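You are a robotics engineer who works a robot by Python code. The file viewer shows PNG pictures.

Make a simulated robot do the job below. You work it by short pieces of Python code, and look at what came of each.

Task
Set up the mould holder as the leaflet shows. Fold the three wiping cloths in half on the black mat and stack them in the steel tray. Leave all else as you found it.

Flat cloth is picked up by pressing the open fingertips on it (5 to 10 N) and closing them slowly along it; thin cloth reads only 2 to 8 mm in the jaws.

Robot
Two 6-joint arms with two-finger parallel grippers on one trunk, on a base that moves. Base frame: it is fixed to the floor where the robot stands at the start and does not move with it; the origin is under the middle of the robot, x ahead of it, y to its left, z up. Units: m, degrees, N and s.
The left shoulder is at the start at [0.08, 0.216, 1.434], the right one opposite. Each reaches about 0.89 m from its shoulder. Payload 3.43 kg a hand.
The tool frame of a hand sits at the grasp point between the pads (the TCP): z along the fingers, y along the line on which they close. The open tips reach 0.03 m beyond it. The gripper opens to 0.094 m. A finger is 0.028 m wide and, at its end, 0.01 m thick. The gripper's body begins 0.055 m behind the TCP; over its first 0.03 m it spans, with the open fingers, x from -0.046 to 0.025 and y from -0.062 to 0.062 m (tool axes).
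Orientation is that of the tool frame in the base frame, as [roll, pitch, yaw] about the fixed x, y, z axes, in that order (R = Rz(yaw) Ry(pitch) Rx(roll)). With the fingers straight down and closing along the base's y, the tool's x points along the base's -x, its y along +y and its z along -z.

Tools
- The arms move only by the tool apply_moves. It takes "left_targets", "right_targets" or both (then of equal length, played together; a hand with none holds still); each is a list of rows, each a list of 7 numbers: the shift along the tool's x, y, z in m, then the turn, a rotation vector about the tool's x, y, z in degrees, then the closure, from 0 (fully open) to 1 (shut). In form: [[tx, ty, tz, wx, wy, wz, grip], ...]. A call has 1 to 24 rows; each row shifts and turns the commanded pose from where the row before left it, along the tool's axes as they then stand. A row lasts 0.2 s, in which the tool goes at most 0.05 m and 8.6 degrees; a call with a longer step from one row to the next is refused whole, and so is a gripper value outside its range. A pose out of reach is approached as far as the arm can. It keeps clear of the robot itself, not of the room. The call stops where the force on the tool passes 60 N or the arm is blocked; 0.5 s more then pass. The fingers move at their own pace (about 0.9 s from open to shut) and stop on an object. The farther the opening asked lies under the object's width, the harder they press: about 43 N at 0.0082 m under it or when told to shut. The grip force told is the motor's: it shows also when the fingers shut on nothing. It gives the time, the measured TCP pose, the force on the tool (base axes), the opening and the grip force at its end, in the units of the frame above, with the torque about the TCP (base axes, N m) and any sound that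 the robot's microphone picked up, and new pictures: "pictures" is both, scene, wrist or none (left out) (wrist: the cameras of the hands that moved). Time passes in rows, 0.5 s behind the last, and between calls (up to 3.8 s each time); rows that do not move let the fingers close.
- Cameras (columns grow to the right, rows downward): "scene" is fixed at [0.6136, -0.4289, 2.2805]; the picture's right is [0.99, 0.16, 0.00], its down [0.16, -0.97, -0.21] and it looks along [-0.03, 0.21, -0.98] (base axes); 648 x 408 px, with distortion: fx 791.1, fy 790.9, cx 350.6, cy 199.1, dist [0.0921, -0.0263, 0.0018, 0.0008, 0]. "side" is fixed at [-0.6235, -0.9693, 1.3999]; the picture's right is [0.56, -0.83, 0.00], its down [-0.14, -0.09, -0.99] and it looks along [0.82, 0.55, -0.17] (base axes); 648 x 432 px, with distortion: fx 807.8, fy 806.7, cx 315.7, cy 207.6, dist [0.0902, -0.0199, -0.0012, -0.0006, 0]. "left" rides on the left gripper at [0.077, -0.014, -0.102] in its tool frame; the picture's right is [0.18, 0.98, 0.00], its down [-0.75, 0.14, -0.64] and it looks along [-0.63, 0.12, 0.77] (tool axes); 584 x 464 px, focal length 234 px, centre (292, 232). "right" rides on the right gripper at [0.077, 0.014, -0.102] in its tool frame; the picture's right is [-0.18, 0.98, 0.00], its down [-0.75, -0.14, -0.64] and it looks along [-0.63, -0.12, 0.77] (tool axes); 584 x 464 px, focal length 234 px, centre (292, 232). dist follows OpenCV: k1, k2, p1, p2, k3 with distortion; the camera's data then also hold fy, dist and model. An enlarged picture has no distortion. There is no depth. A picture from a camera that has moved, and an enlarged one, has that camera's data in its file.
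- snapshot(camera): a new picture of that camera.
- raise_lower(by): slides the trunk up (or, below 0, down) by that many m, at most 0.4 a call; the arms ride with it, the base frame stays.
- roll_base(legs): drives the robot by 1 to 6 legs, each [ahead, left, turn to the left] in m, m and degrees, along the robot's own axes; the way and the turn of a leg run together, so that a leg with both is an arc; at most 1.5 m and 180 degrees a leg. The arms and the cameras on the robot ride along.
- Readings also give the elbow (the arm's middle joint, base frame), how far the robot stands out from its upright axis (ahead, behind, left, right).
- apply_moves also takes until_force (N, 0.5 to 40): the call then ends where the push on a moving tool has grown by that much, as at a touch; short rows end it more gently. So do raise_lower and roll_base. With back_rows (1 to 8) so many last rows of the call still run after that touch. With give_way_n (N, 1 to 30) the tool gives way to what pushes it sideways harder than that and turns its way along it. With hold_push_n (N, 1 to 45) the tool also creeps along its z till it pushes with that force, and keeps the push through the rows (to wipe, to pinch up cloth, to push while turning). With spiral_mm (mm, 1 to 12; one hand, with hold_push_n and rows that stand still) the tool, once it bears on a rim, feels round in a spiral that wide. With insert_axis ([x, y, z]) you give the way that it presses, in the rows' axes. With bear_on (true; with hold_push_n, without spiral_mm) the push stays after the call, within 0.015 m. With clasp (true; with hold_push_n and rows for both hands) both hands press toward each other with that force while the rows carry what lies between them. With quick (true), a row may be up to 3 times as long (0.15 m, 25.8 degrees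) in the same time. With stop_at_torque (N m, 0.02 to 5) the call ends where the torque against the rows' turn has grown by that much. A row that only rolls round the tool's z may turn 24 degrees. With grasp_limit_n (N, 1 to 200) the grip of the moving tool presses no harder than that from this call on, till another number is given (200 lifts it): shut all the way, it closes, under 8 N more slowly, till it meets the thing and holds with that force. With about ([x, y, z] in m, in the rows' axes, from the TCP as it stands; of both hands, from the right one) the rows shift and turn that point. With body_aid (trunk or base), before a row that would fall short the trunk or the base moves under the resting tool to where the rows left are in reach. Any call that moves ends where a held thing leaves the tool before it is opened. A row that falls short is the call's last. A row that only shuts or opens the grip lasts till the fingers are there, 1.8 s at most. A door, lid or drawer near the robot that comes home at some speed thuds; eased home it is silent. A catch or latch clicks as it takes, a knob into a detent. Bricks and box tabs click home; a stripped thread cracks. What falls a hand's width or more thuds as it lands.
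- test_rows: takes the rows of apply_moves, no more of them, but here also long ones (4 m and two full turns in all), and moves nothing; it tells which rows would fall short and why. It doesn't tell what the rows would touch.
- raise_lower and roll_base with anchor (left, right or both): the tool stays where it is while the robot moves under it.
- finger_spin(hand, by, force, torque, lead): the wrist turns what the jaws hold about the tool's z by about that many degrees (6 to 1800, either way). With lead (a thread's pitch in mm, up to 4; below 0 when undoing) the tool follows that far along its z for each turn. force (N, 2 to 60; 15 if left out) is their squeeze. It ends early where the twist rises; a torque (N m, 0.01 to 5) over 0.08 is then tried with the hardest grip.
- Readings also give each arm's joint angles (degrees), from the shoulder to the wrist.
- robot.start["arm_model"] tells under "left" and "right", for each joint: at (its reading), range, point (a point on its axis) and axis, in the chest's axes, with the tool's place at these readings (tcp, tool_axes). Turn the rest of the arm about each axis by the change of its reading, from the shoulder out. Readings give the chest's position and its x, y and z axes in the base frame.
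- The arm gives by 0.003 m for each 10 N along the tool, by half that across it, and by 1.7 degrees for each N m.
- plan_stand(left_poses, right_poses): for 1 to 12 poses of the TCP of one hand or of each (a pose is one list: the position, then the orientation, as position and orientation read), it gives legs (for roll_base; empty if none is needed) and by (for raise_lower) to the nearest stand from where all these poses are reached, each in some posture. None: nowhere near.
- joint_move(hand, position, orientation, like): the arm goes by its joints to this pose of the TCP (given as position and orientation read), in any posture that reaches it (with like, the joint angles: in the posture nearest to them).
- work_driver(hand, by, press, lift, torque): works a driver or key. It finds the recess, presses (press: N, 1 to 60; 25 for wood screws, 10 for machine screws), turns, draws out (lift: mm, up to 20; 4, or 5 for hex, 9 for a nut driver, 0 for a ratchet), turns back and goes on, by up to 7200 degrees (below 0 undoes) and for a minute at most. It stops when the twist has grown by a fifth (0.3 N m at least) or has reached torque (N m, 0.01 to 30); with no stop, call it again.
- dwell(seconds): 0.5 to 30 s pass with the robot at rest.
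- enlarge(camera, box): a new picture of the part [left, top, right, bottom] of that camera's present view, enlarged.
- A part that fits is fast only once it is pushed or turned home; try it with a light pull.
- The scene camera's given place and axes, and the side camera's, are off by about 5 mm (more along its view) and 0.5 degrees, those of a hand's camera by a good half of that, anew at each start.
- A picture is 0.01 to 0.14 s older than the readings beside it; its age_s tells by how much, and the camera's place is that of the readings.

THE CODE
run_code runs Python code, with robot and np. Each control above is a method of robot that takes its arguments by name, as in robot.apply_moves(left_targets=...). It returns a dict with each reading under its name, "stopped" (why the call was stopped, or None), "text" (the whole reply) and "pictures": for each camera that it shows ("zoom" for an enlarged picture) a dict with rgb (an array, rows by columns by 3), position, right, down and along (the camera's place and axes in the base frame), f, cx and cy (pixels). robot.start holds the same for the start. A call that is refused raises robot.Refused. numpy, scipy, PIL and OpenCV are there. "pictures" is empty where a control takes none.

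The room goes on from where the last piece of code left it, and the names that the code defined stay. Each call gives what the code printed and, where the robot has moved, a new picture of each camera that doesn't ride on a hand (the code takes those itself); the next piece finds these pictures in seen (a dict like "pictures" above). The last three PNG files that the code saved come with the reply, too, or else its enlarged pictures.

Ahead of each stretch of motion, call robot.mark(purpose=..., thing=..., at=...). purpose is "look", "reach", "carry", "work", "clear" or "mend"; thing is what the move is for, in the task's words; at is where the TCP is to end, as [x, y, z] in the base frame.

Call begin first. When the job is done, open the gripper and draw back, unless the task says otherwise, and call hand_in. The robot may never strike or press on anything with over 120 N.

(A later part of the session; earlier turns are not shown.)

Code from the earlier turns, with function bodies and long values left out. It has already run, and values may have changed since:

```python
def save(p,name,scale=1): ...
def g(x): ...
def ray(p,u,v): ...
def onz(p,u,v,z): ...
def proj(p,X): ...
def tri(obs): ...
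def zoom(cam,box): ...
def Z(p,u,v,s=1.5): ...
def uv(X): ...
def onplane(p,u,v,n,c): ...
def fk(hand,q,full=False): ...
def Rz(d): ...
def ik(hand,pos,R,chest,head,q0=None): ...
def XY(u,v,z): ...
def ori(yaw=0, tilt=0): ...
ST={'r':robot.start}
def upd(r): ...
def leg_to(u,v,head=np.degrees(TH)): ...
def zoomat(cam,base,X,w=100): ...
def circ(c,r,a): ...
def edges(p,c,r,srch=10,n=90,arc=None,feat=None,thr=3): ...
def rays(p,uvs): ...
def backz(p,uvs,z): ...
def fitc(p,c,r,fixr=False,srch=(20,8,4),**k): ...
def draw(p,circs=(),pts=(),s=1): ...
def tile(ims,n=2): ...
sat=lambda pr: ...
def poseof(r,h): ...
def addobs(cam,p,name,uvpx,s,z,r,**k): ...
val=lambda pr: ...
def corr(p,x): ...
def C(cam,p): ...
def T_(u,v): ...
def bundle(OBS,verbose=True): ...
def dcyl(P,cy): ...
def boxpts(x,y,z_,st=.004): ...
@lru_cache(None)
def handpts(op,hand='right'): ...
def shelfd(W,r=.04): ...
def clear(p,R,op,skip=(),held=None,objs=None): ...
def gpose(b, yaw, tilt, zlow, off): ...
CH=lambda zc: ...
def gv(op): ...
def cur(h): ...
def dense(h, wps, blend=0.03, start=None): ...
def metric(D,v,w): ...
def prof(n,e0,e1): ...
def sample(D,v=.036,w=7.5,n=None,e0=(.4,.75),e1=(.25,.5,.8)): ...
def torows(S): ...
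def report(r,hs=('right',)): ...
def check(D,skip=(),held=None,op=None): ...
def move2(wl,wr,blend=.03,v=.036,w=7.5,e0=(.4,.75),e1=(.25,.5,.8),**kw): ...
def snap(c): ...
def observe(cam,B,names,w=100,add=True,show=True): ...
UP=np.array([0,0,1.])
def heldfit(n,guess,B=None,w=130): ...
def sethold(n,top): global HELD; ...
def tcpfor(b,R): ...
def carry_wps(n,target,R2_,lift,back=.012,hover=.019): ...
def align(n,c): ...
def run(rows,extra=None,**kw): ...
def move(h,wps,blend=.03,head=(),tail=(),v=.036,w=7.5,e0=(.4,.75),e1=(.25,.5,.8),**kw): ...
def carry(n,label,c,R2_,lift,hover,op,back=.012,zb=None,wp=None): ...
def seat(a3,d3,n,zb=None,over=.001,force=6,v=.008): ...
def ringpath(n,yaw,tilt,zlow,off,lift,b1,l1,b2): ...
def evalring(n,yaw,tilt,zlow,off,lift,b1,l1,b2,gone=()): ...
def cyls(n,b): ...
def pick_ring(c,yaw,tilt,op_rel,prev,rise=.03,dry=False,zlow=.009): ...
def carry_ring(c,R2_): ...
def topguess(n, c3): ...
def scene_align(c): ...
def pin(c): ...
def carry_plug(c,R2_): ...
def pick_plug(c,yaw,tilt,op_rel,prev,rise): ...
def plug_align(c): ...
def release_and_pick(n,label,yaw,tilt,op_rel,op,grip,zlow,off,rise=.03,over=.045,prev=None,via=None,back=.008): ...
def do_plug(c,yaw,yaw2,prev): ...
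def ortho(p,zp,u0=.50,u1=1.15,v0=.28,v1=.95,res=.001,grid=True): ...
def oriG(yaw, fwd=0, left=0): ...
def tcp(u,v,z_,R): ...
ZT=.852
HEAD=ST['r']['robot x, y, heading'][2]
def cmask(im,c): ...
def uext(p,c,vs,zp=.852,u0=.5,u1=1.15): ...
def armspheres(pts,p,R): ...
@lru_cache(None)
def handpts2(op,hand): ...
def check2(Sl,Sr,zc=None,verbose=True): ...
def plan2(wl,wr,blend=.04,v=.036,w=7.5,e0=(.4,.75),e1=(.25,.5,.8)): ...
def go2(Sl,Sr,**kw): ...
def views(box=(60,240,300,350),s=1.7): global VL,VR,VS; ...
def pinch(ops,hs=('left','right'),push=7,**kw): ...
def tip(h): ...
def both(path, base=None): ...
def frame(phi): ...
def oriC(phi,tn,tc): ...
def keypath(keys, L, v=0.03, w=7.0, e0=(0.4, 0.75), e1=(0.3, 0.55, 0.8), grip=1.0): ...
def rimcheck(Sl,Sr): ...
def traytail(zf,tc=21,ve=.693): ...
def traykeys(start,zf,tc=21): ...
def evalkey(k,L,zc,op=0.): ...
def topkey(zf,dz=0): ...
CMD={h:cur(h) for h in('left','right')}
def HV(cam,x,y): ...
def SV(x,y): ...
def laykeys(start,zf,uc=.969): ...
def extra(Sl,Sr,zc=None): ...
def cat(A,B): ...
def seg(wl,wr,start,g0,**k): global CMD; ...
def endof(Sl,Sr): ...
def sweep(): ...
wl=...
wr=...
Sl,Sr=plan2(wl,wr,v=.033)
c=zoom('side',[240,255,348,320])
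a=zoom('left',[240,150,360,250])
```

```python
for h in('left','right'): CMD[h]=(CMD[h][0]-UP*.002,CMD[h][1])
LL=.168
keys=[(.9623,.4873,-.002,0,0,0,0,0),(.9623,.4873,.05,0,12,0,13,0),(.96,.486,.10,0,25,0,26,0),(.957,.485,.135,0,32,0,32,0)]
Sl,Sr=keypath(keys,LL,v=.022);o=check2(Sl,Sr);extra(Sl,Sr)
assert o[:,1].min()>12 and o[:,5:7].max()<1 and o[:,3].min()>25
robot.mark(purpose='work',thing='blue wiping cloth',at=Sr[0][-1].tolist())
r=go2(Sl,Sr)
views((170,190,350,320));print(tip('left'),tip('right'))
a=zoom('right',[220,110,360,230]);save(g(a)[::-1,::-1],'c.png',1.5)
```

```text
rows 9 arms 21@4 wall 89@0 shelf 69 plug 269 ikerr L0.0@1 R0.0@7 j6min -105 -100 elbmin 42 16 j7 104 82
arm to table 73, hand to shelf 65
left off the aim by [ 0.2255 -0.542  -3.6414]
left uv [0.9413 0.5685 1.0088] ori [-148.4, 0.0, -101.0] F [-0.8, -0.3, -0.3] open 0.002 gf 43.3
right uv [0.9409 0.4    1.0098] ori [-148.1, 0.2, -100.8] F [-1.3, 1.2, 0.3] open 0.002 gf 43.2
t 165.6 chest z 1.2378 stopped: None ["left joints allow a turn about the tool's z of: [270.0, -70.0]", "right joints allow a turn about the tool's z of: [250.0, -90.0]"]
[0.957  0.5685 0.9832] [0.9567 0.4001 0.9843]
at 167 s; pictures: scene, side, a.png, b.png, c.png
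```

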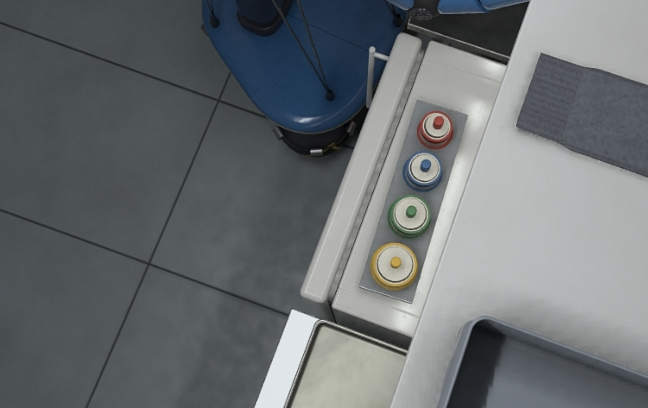

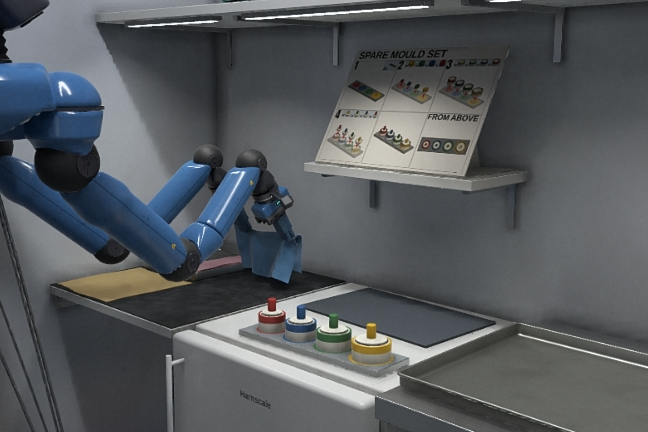

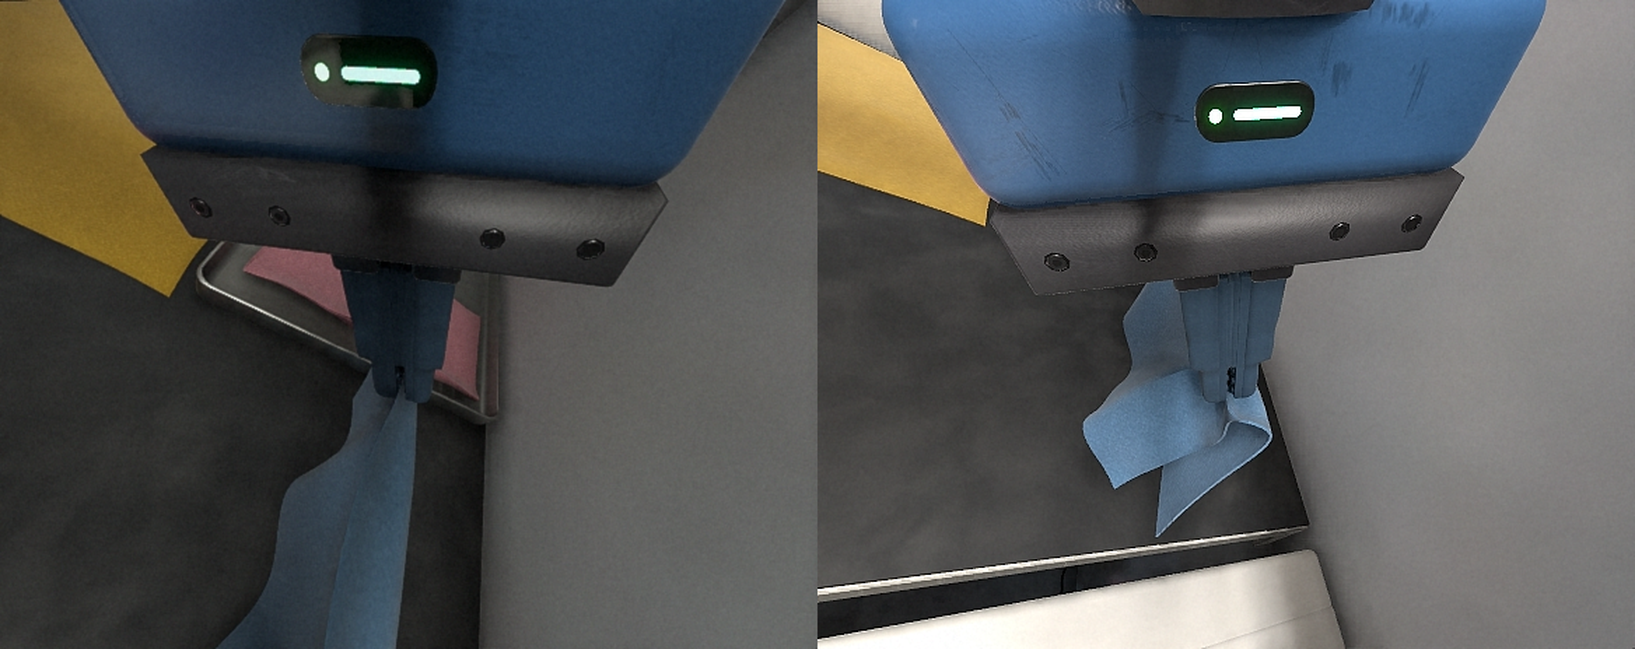

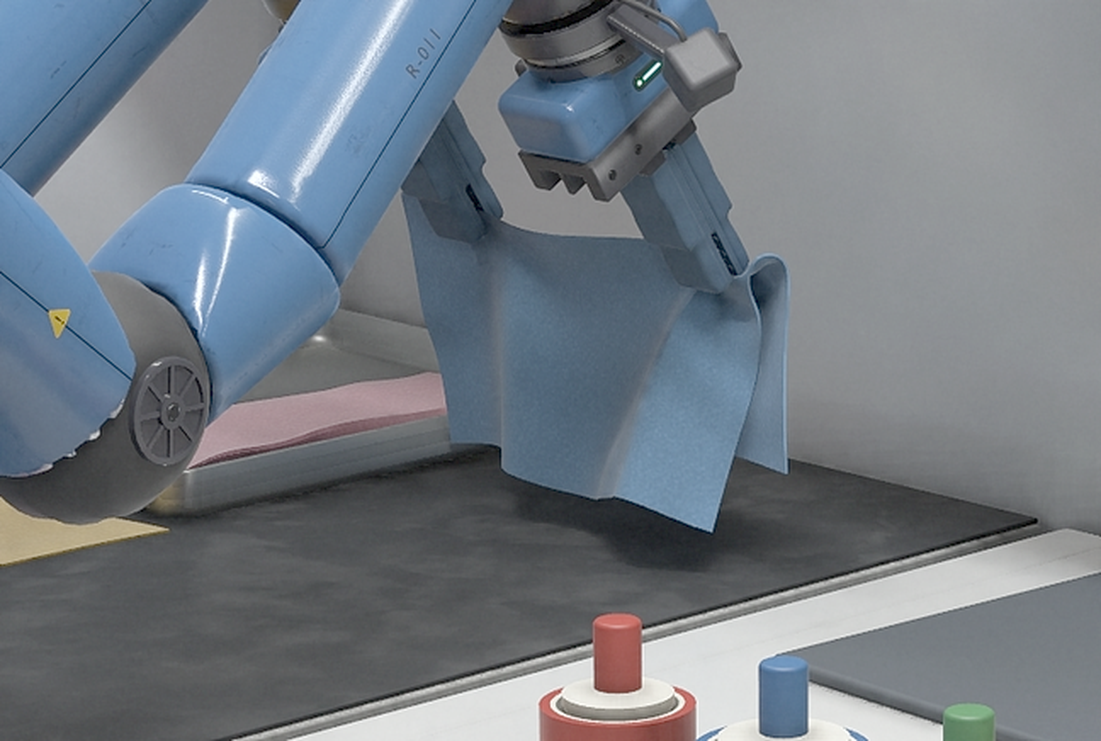

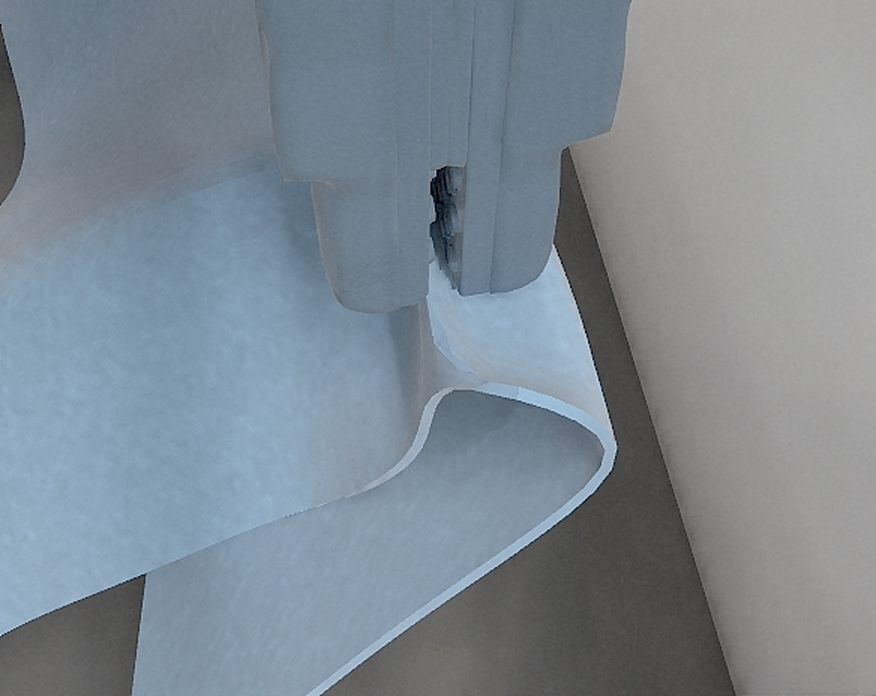

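```python
CMD={h:cur(h) for h in('left','right')}
keys=[(.957,.4843,.132,0,32,0,32,0),(.927,.4843,.104,0,31,0,31,-2),(.873,.4843,.046,0,30,0,30,-3),(.835,.4843,.010,0,30,0,30,-3)]
Sl,Sr=keypath(keys,LL,v=.022);o=check2(Sl,Sr);extra(Sl,Sr)
assert o[:,1].min()>10 and o[:,5:7].max()<1 and o[:,3].min()>25
robot.mark(purpose='work',thing='blue wiping cloth',at=Sr[0][-1].tolist())
r=go2(Sl,Sr)
views((170,235,330,335));print(tip('left'),tip('right'))
a=zoom('right',[180,100,360,240]);save(g(a)[::-1,::-1],'c.png',1.5)
```

```text
rows 11 arms 14@8 wall 97@0 shelf 75 plug 155 ikerr L0.0@8 R0.0@8 j6min -105 -101 elbmin 94 88 j7 108 82
arm to table 14, hand to shelf 66
left uv [0.8202 0.5681 0.8882] ori [-149.9, 0.0, -100.7] F [0.2, 0.0, -0.1] open 0.002 gf 43.0
right uv [0.8193 0.4019 0.8879] ori [-150.1, -2.8, -101.1] F [-1.0, 1.0, 0.8] open 0.002 gf 43.3
t 169.8 chest z 1.2378 stopped: None ["left joints allow a turn about the tool's z of: [280.0, -60.0]", "right joints allow a turn about the tool's z of: [250.0, -90.0]"]
[0.8352 0.5682 0.8622] [0.8342 0.4006 0.8619]
at 170 s; pictures: scene, side, a.png, b.png, c.png
```

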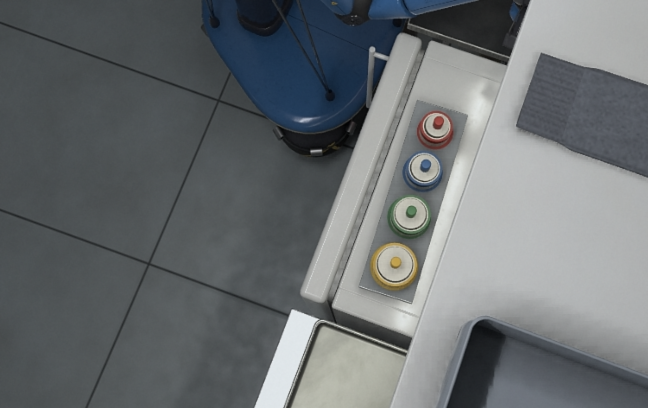

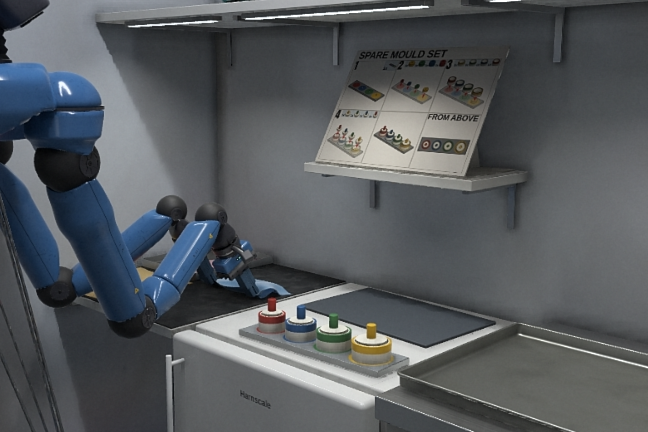

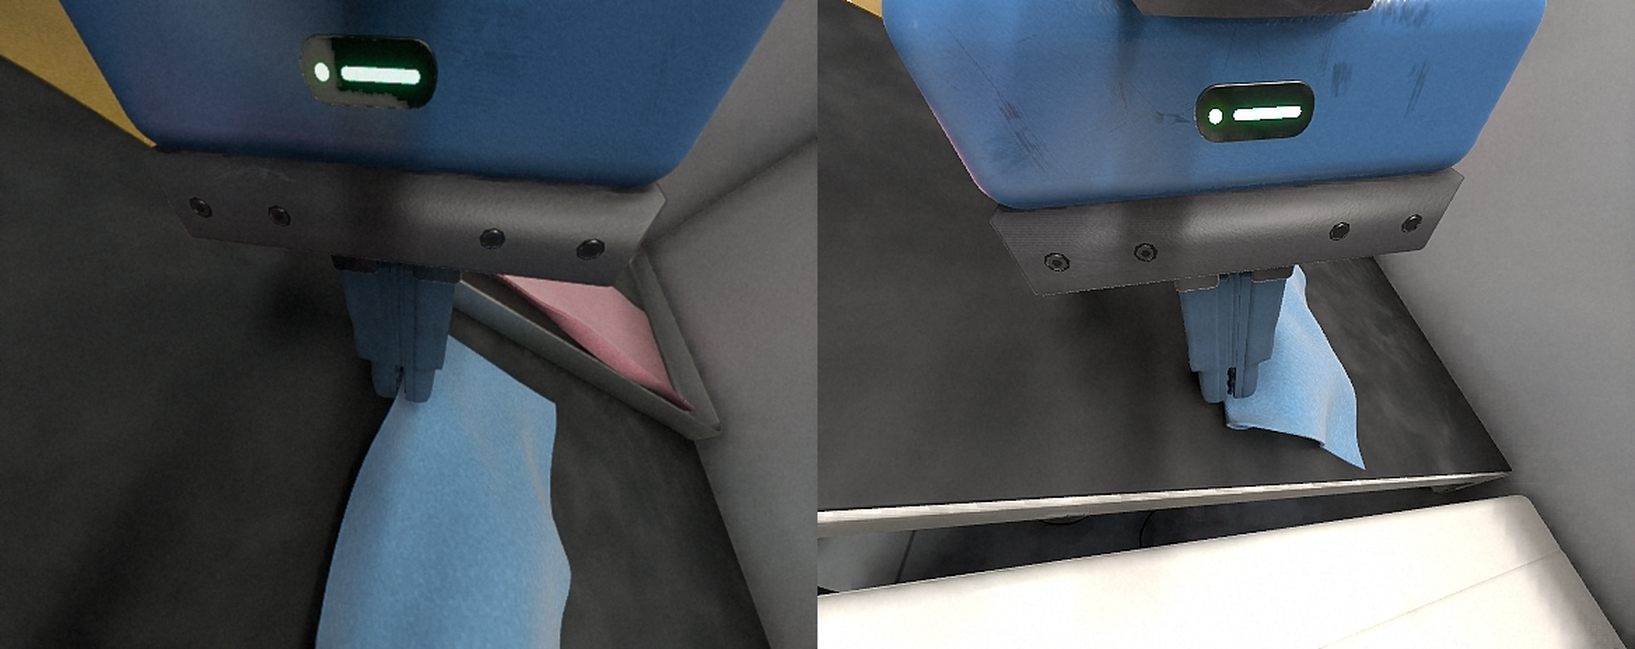

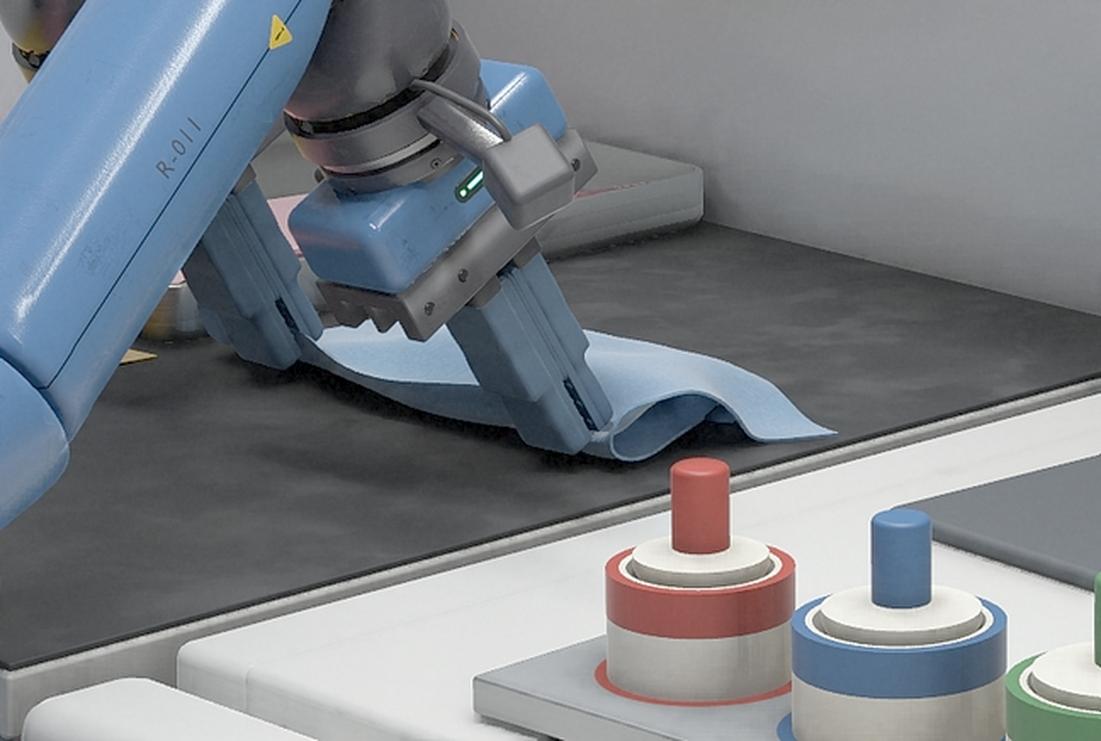

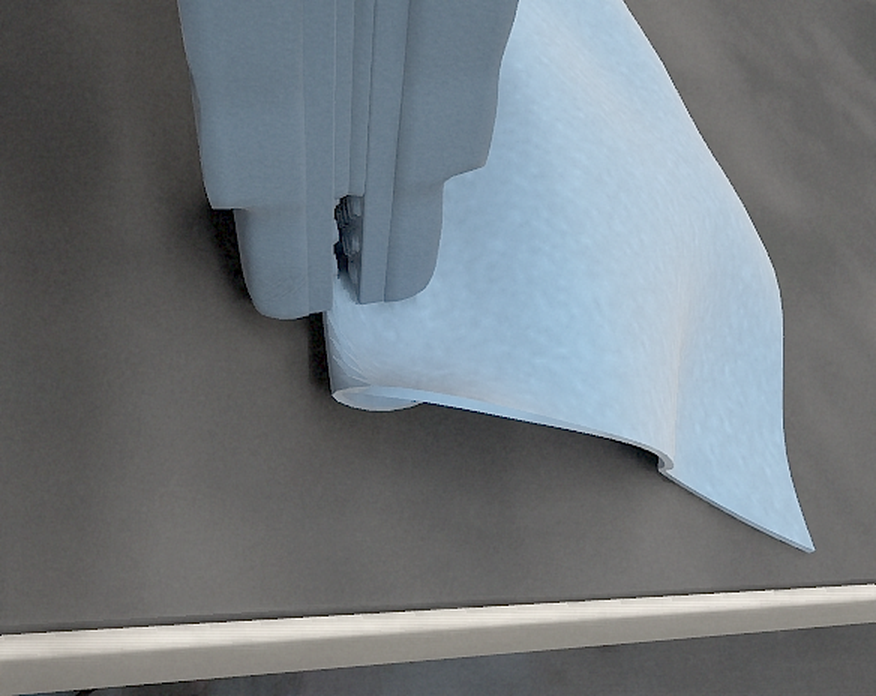

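```python
for tn in(30,34):
    keys=[(.835,.4843,.010,0,30,0,30,-3),(.81,.4843,.016,0,(30+tn)/2,0,(30+tn)/2,-3),(.78,.4843,.012,0,tn,0,tn,-3)]
    Sl,Sr=keypath(keys,LL,v=.016);o=check2(Sl,Sr);extra(Sl,Sr)
    print([np.round(uv(ik(h,S[0][-1],S[1][-1],np.array(ST['r']['chest position']),HEAD,ST['r'][h+'_joint angles'])[2][3]),3) for h,S in(('left',Sl),('right',Sr))])
print(uv(ST['r']['left_elbow']),uv(ST['r']['right_elbow']))
```

```text
rows 6 arms 14@0 wall 97@0 shelf 198 plug 142 ikerr L0.0@3 R0.0@3 j6min -103 -102 elbmin 112 108 j7 110 79
arm to table 28, hand to shelf 209
[array([0.426, 0.685, 0.886]), array([0.409, 0.33 , 0.89 ])]
rows 6 arms 14@0 wall 97@0 shelf 198 plug 139 ikerr L0.0@0 R0.0@0 j6min -100 -98 elbmin 112 108 j7 111 79
arm to table 28, hand to shelf 209
[array([0.412, 0.691, 0.882]), array([0.393, 0.327, 0.886])]
[0.4659 0.6743 0.899 ] [0.45  0.337 0.906]
at 170 s; pictures: none, as the robot has not moved
```

```python
keys=[(.835,.4843,.010,0,30,0,30,-3),(.81,.4843,.016,0,30,0,30,-3),(.78,.4843,.011,0,30,0,30,-3)]
Sl,Sr=keypath(keys,LL,v=.018)
robot.mark(purpose='mend',thing='blue wiping cloth',at=Sr[0][-1].tolist())
r=go2(Sl,Sr)
views((150,240,310,340));print(tip('left'),tip('right'))
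a=zoom('right',[180,100,360,240]);save(g(a)[::-1,::-1],'c.png',1.5)
```

```text
left uv [0.7647 0.568  0.8893] ori [-149.9, 0.0, -100.7] F [-0.3, 1.3, 0.0] open 0.002 gf 42.8
right uv [0.7646 0.4018 0.889 ] ori [-150.1, -2.8, -101.1] F [0.5, 0.4, 0.4] open 0.002 gf 42.7
t 171.6 chest z 1.2378 stopped: None ["left joints allow a turn about the tool's z of: [280.0, -60.0]", "right joints allow a turn about the tool's z of: [250.0, -90.0]"]
[0.7797 0.5681 0.8633] [0.7795 0.4005 0.863 ]
at 172 s; pictures: scene, side, a.png, b.png, c.png
```

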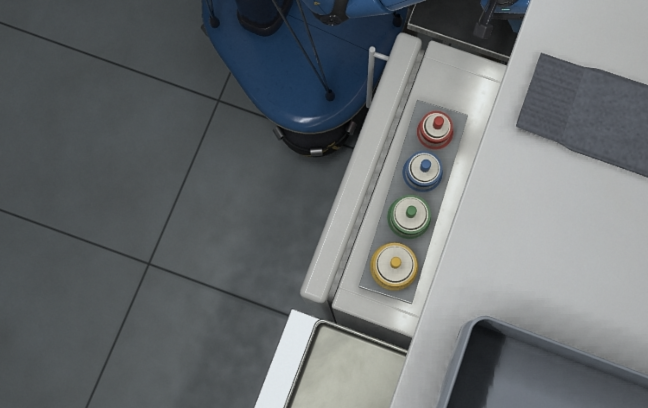

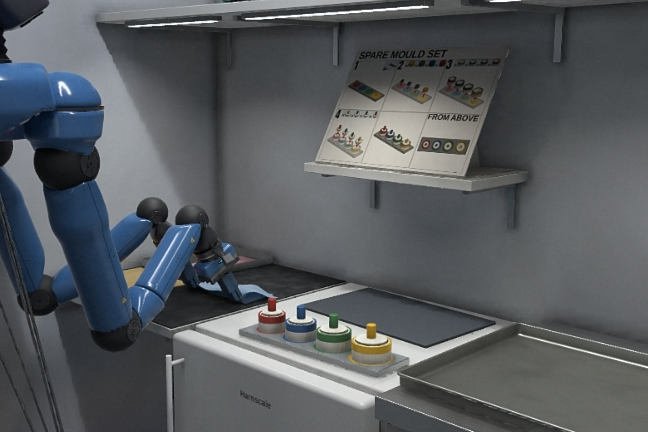

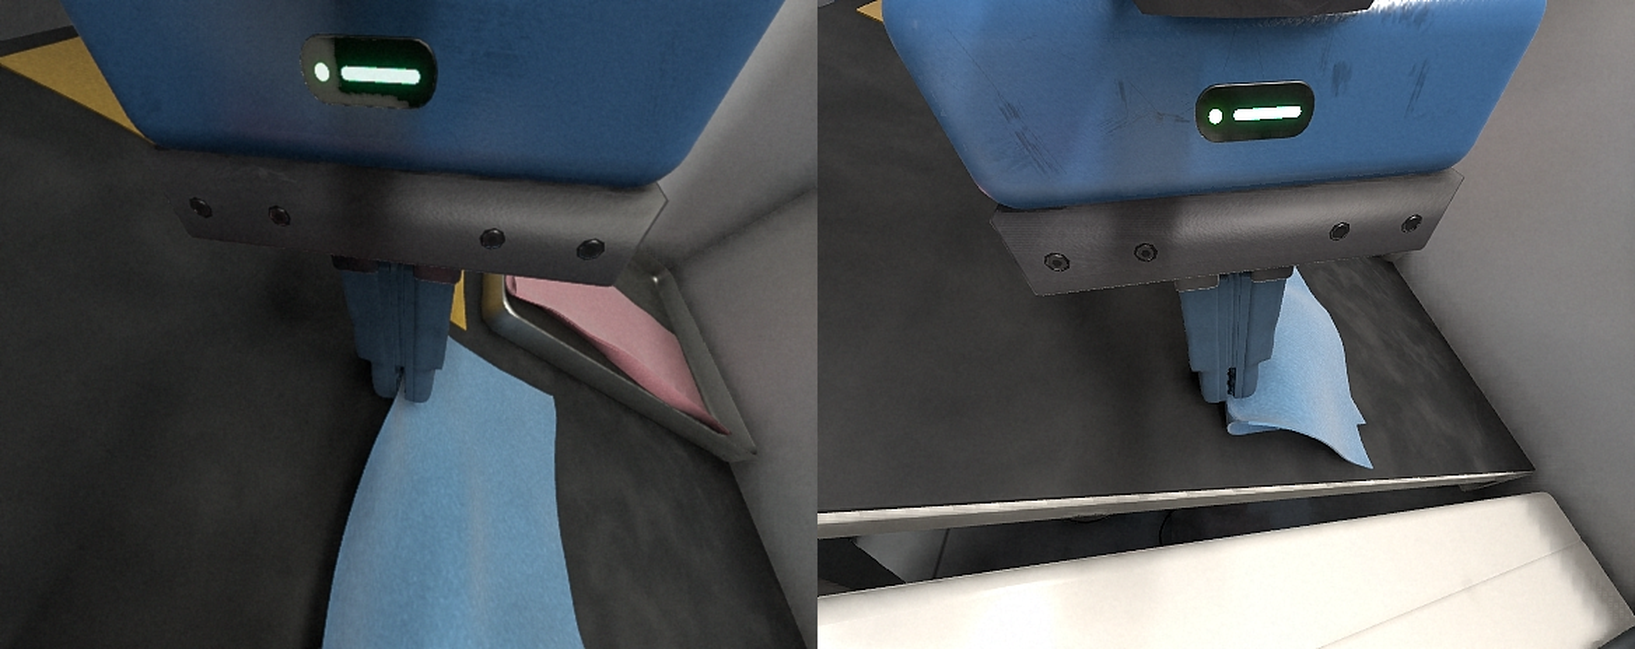

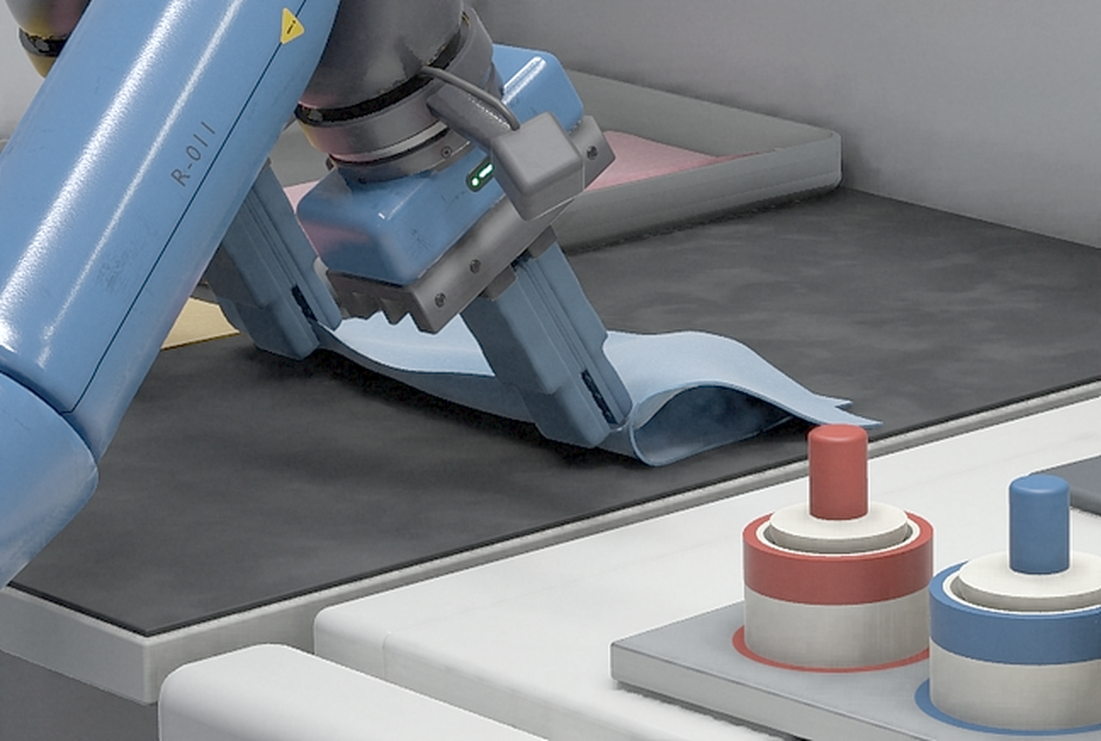

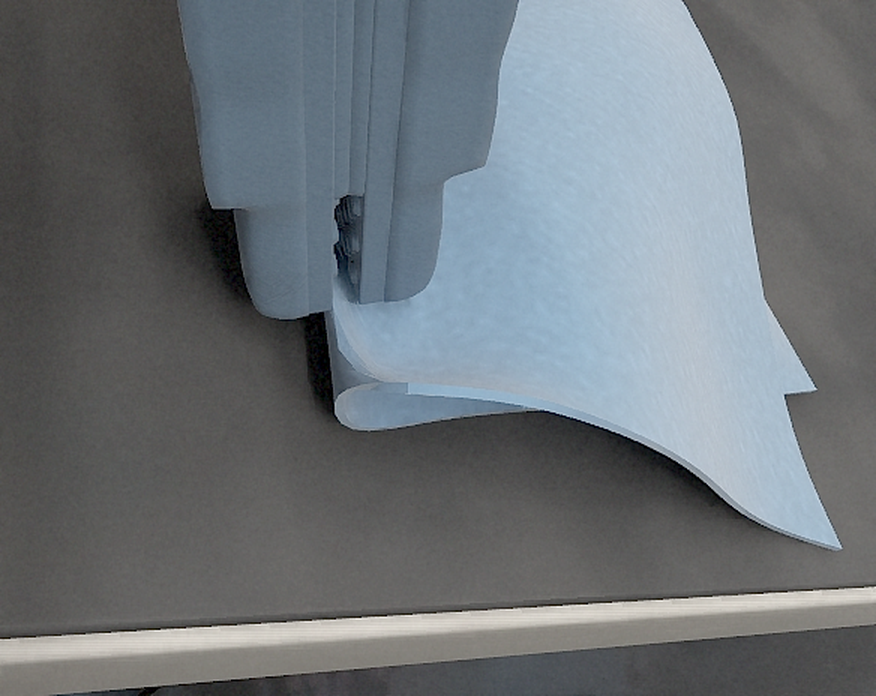

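```python
robot.mark(purpose='mend',thing='blue wiping cloth',at=cur('right')[0].tolist())
r=run({'right':[[0,0,0,0,0,0,gv(.015)]]})
views((150,240,310,340))
a=zoom('right',[180,100,360,240]);save(g(a)[::-1,::-1],'c.png',1.5)
```

```text
right uv [0.7651 0.4018 0.8892] ori [-150.1, -2.8, -101.1] F [0.5, 0.2, 0.4] open 0.015 gf 0.1
t 172.4 chest z 1.2378 stopped: None ["right joints allow a turn about the tool's z of: [250.0, -90.0]"]
at 172 s; pictures: scene, side, a.png, b.png, c.png
```

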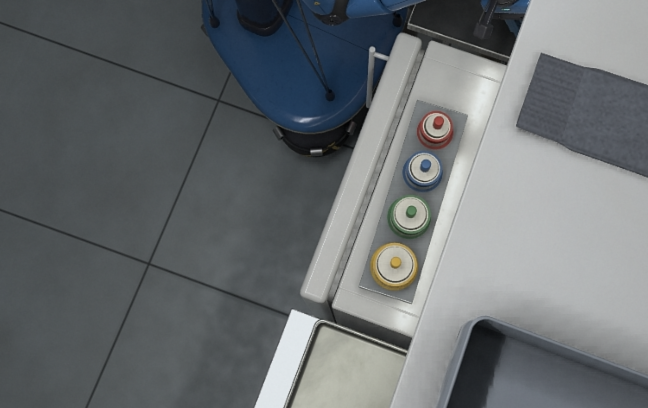

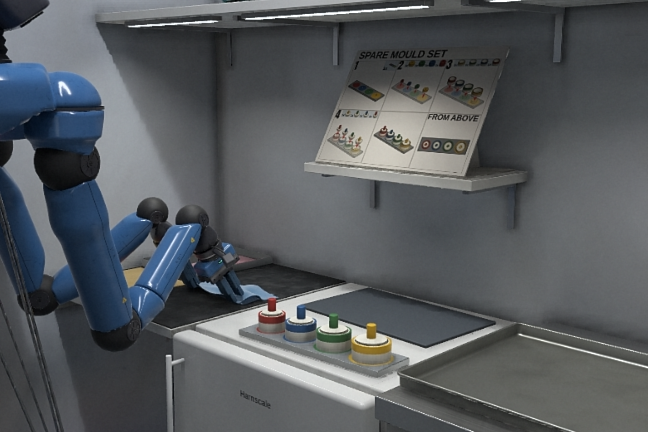

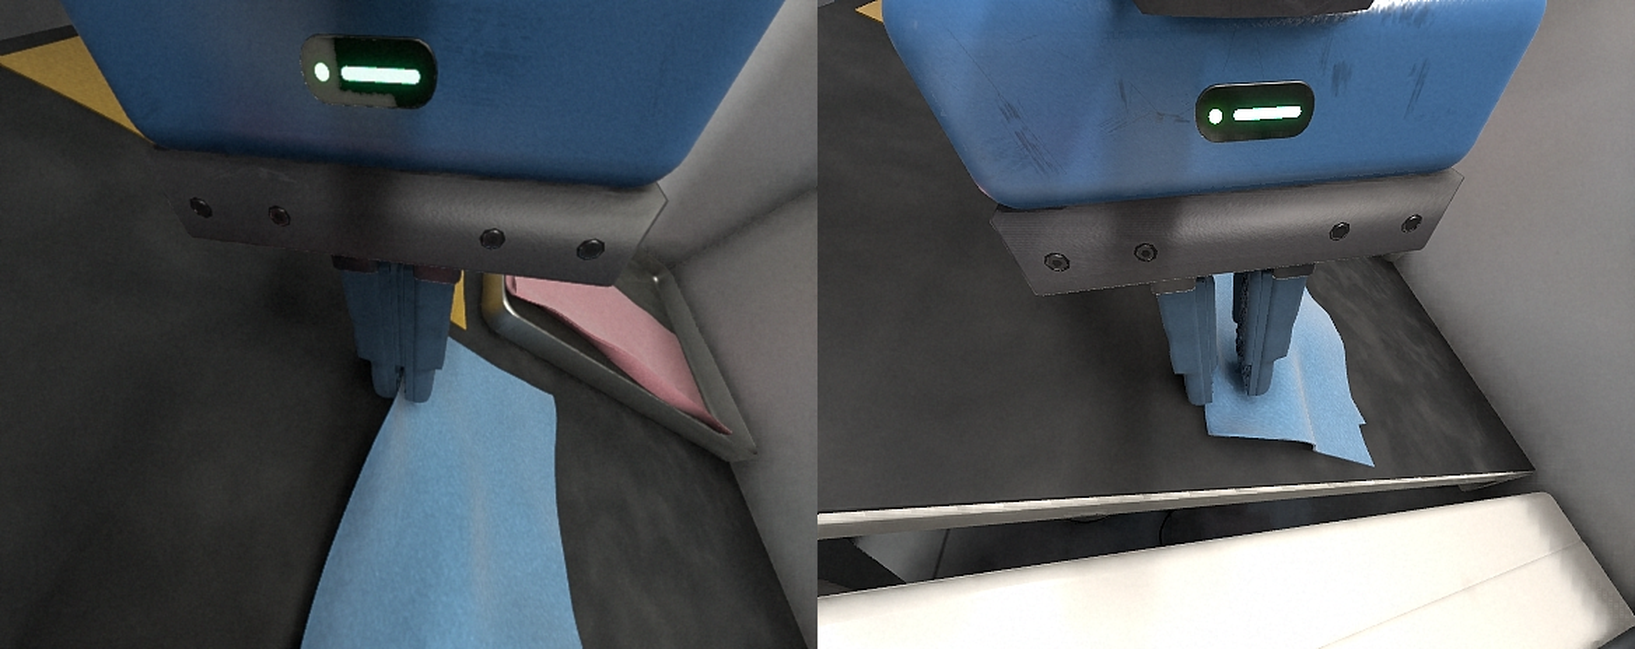

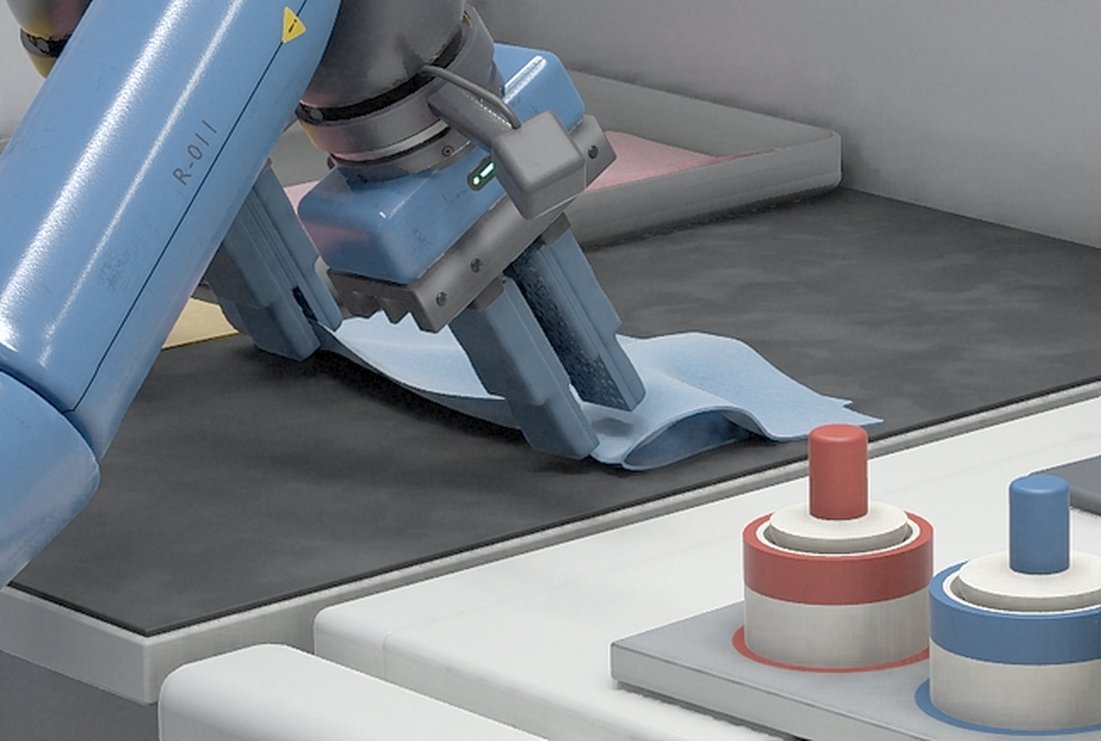

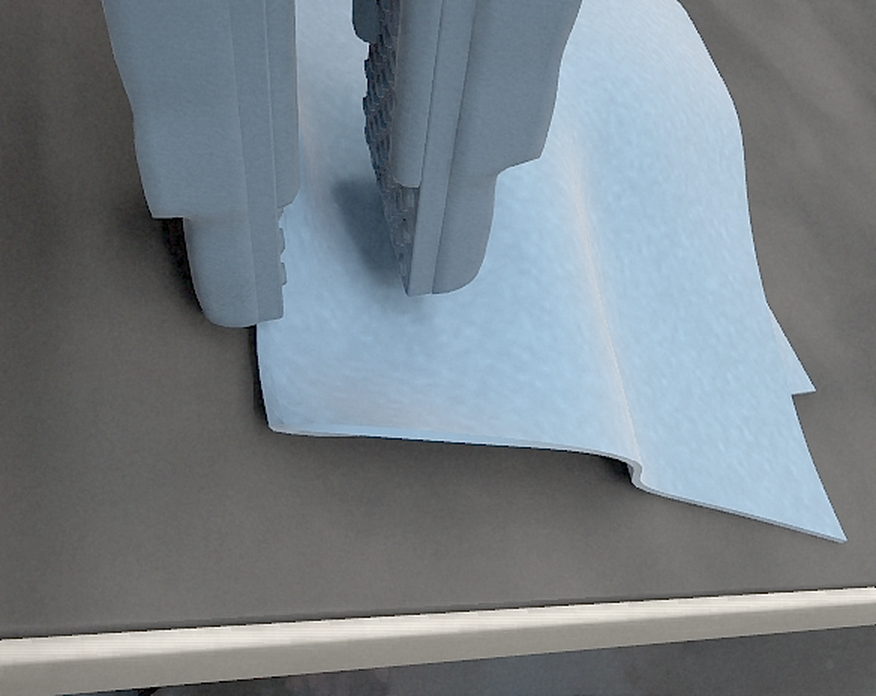

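```python
zr=a
def RV(p,x,y,s=1.5): return (C('right',p),583-((x+.5)/s-.5),463-((y+.5)/s-.5))
for nm,s_,r_ in [('apex end',(622,465),(271,430)),('top corner',(882,420),(846,541)),('bottom corner',(852,402),(815,391)),('hump foot',(770,438),(640,487)),('hump top',(725,408),(615,455))]:
    X,e=tri([SV(*s_),RV(zr,*r_)]);print(nm,uv(X),np.round(e,4))
save(tile([ortho(C('left',VL),.858,.7,.95,.33,.65,.0005),ortho(C('right',VR),.858,.7,.95,.33,.65,.0005)]),'a.png')
c=zoom('side',[195,268,303,322]);save(g(c),'b.png',1.9)
```

```text
apex end [0.7722 0.375  0.8537] [0.0005 0.0005]
top corner [0.8826 0.3616 0.8504] [0.0001 0.0001]
bottom corner [0.8926 0.3886 0.8498] [0.0001 0.0001]
hump foot [0.8363 0.3696 0.8516] [0. 0.]
hump top [0.8152 0.3683 0.8675] [0.0007 0.0007]
at 172 s; pictures: a.png, b.png
```

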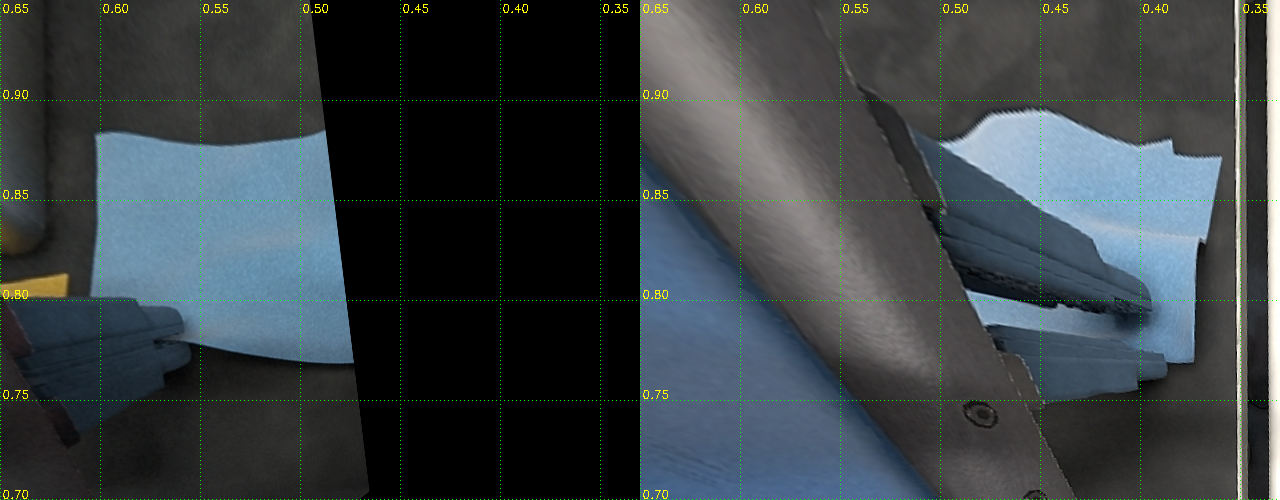

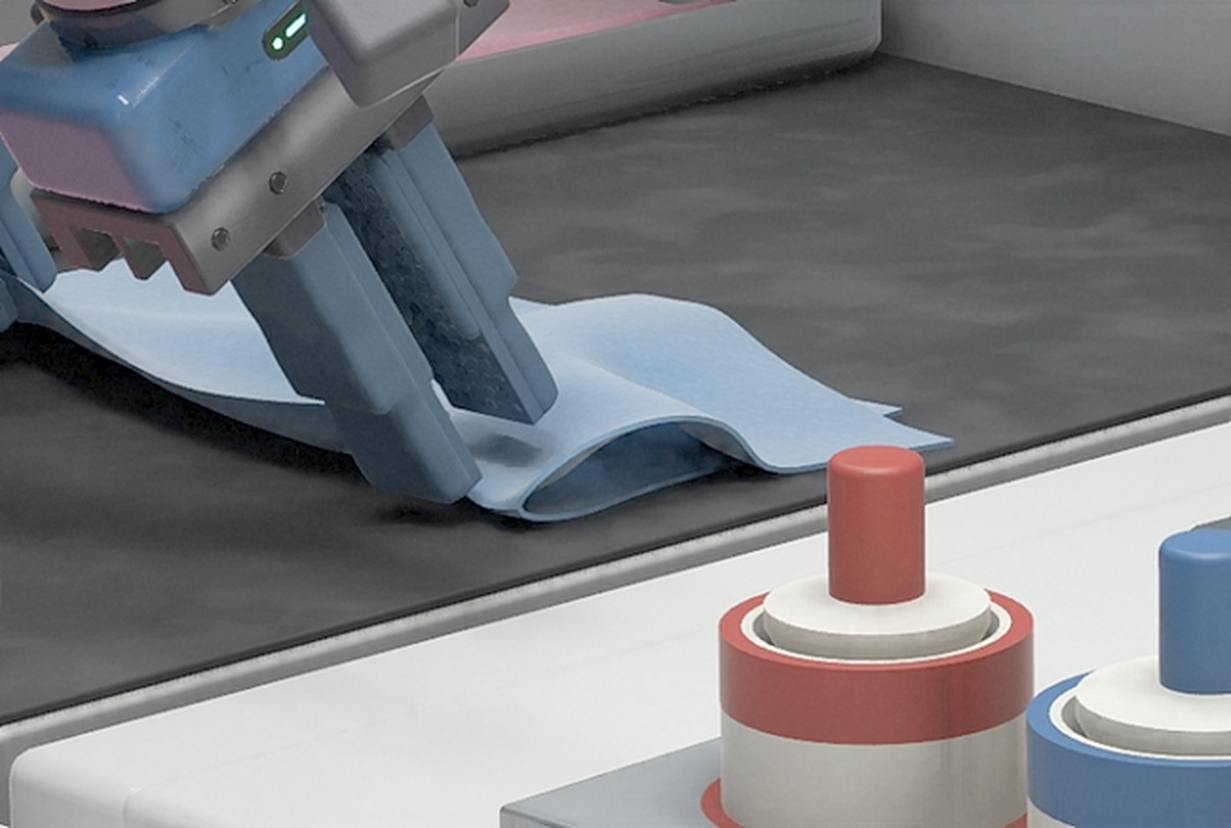

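```python
Rv=oriG(90);pg=tcp(.791,.406,ZT+.003,Rv)
for zc in(1.28,1.295,1.31):
    print(zc,np.round(ik('right',pg,Rv,np.r_[ST['r']['chest position'][:2],zc],HEAD)[0]),np.round(ik('right',pg+UP*.02,oriG(90,6),np.r_[ST['r']['chest position'][:2],zc],HEAD)[0]))
robot.mark(purpose='mend',thing='blue wiping cloth',at=pg.tolist())
r=upd(robot.raise_lower(by=.07,anchor='left'));report(r,('left','right'));CMD={h:cur(h) for h in('left','right')}
wr=[(tcp(.79,.406,ZT+.035,oriG(90,8)),oriG(90,8),gv(.058)),(tcp(.791,.406,ZT+.016,Rv),Rv,gv(.058)),(pg,Rv,gv(.058))]
Sr=sample(dense('right',wr,.015,CMD['right']),v=.02,w=6);n=len(Sr[0]);Sl=(np.tile(CMD['left'][0],(n,1)),np.tile(CMD['left'][1],(n,1,1)),np.ones(n))
o=check2(Sl,Sr);assert o[:,1].min()>10 and o[:,5:7].max()<1
r=run({'right':torows(Sr)})
views((150,240,310,340));print(tip('left'),tip('right'))
a=zoom('right',[180,100,400,270]);save(g(a)[::-1,::-1],'c.png',1.5)
```

```text
1.28 [ -17.   27.    0.   91.    0. -115.  -77.] [ -18.   25.    0.   97.   -2. -115.  -78.]
1.295 [ -17.   26.    0.   89.    0. -115.  -77.] [ -18.   25.    0.   96.   -1. -114.  -78.]
1.31 [ -17.   26.    0.   87.    0. -113.  -77.] [ -18.   24.    0.   94.   -1. -112.  -77.]
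left uv [0.7655 0.5681 0.8884] ori [-149.9, 0.0, -100.7] F [-0.7, 0.7, 0.6] open 0.002 gf 43.2
right uv [0.7653 0.4015 0.9586] ori [-150.2, -2.8, -101.1] F [-1.5, 0.2, 0.8] open 0.015 gf 0.1
t 174.1 chest z 1.3053 stopped: None []
rows 8 arms 16@4 wall 97@0 shelf 129 plug 168 ikerr L0.0@0 R2.4@6 j6min -91 -115 elbmin 115 88 j7 113 78
Traceback (most recent call last):
  File "code75", line 9, in <module>
    o=check2(Sl,Sr);assert o[:,1].min()>10 and o[:,5:7].max()<1
                           ^^^^^^^^^^^^^^^^^^^^^^^^^^^^^^^^^^^^
AssertionError
at 174 s; pictures: scene, side
```

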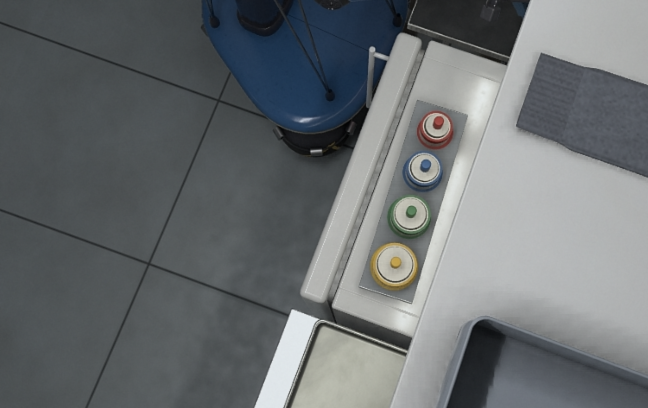

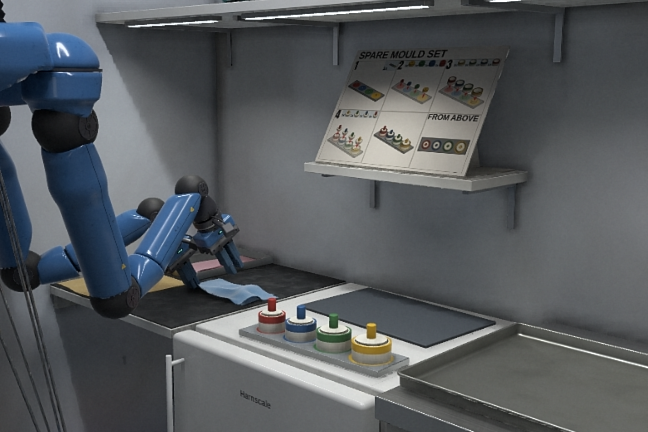

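```python
VR=snap('right');a=zoom('right',[150,70,400,270]);save(g(a)[::-1,::-1],'a.png',1.7)
c=zoom('side',[180,262,288,316]);save(g(c),'b.png',1.9)
save(ortho(C('right',a),.857,.72,.93,.33,.62,.0004),'c.png')
wr=[(tcp(.789,.406,ZT+.04,oriG(90,12)),oriG(90,12),gv(.058)),(tcp(.791,.406,ZT+.016,oriG(90,3)),oriG(90,3),gv(.058)),(pg,Rv,gv(.058))]
Sr=sample(dense('right',wr,.015,CMD['right']),v=.02,w=6);n=len(Sr[0]);Sl=(np.tile(CMD['left'][0],(n,1)),np.tile(CMD['left'][1],(n,1,1)),np.ones(n))
o=check2(Sl,Sr)
```

```text
rows 8 arms 15@4 wall 97@0 shelf 132 plug 168 ikerr L0.0@0 R0.0@6 j6min -91 -114 elbmin 115 88 j7 113 78
at 174 s; pictures: a.png, b.png, c.png
```

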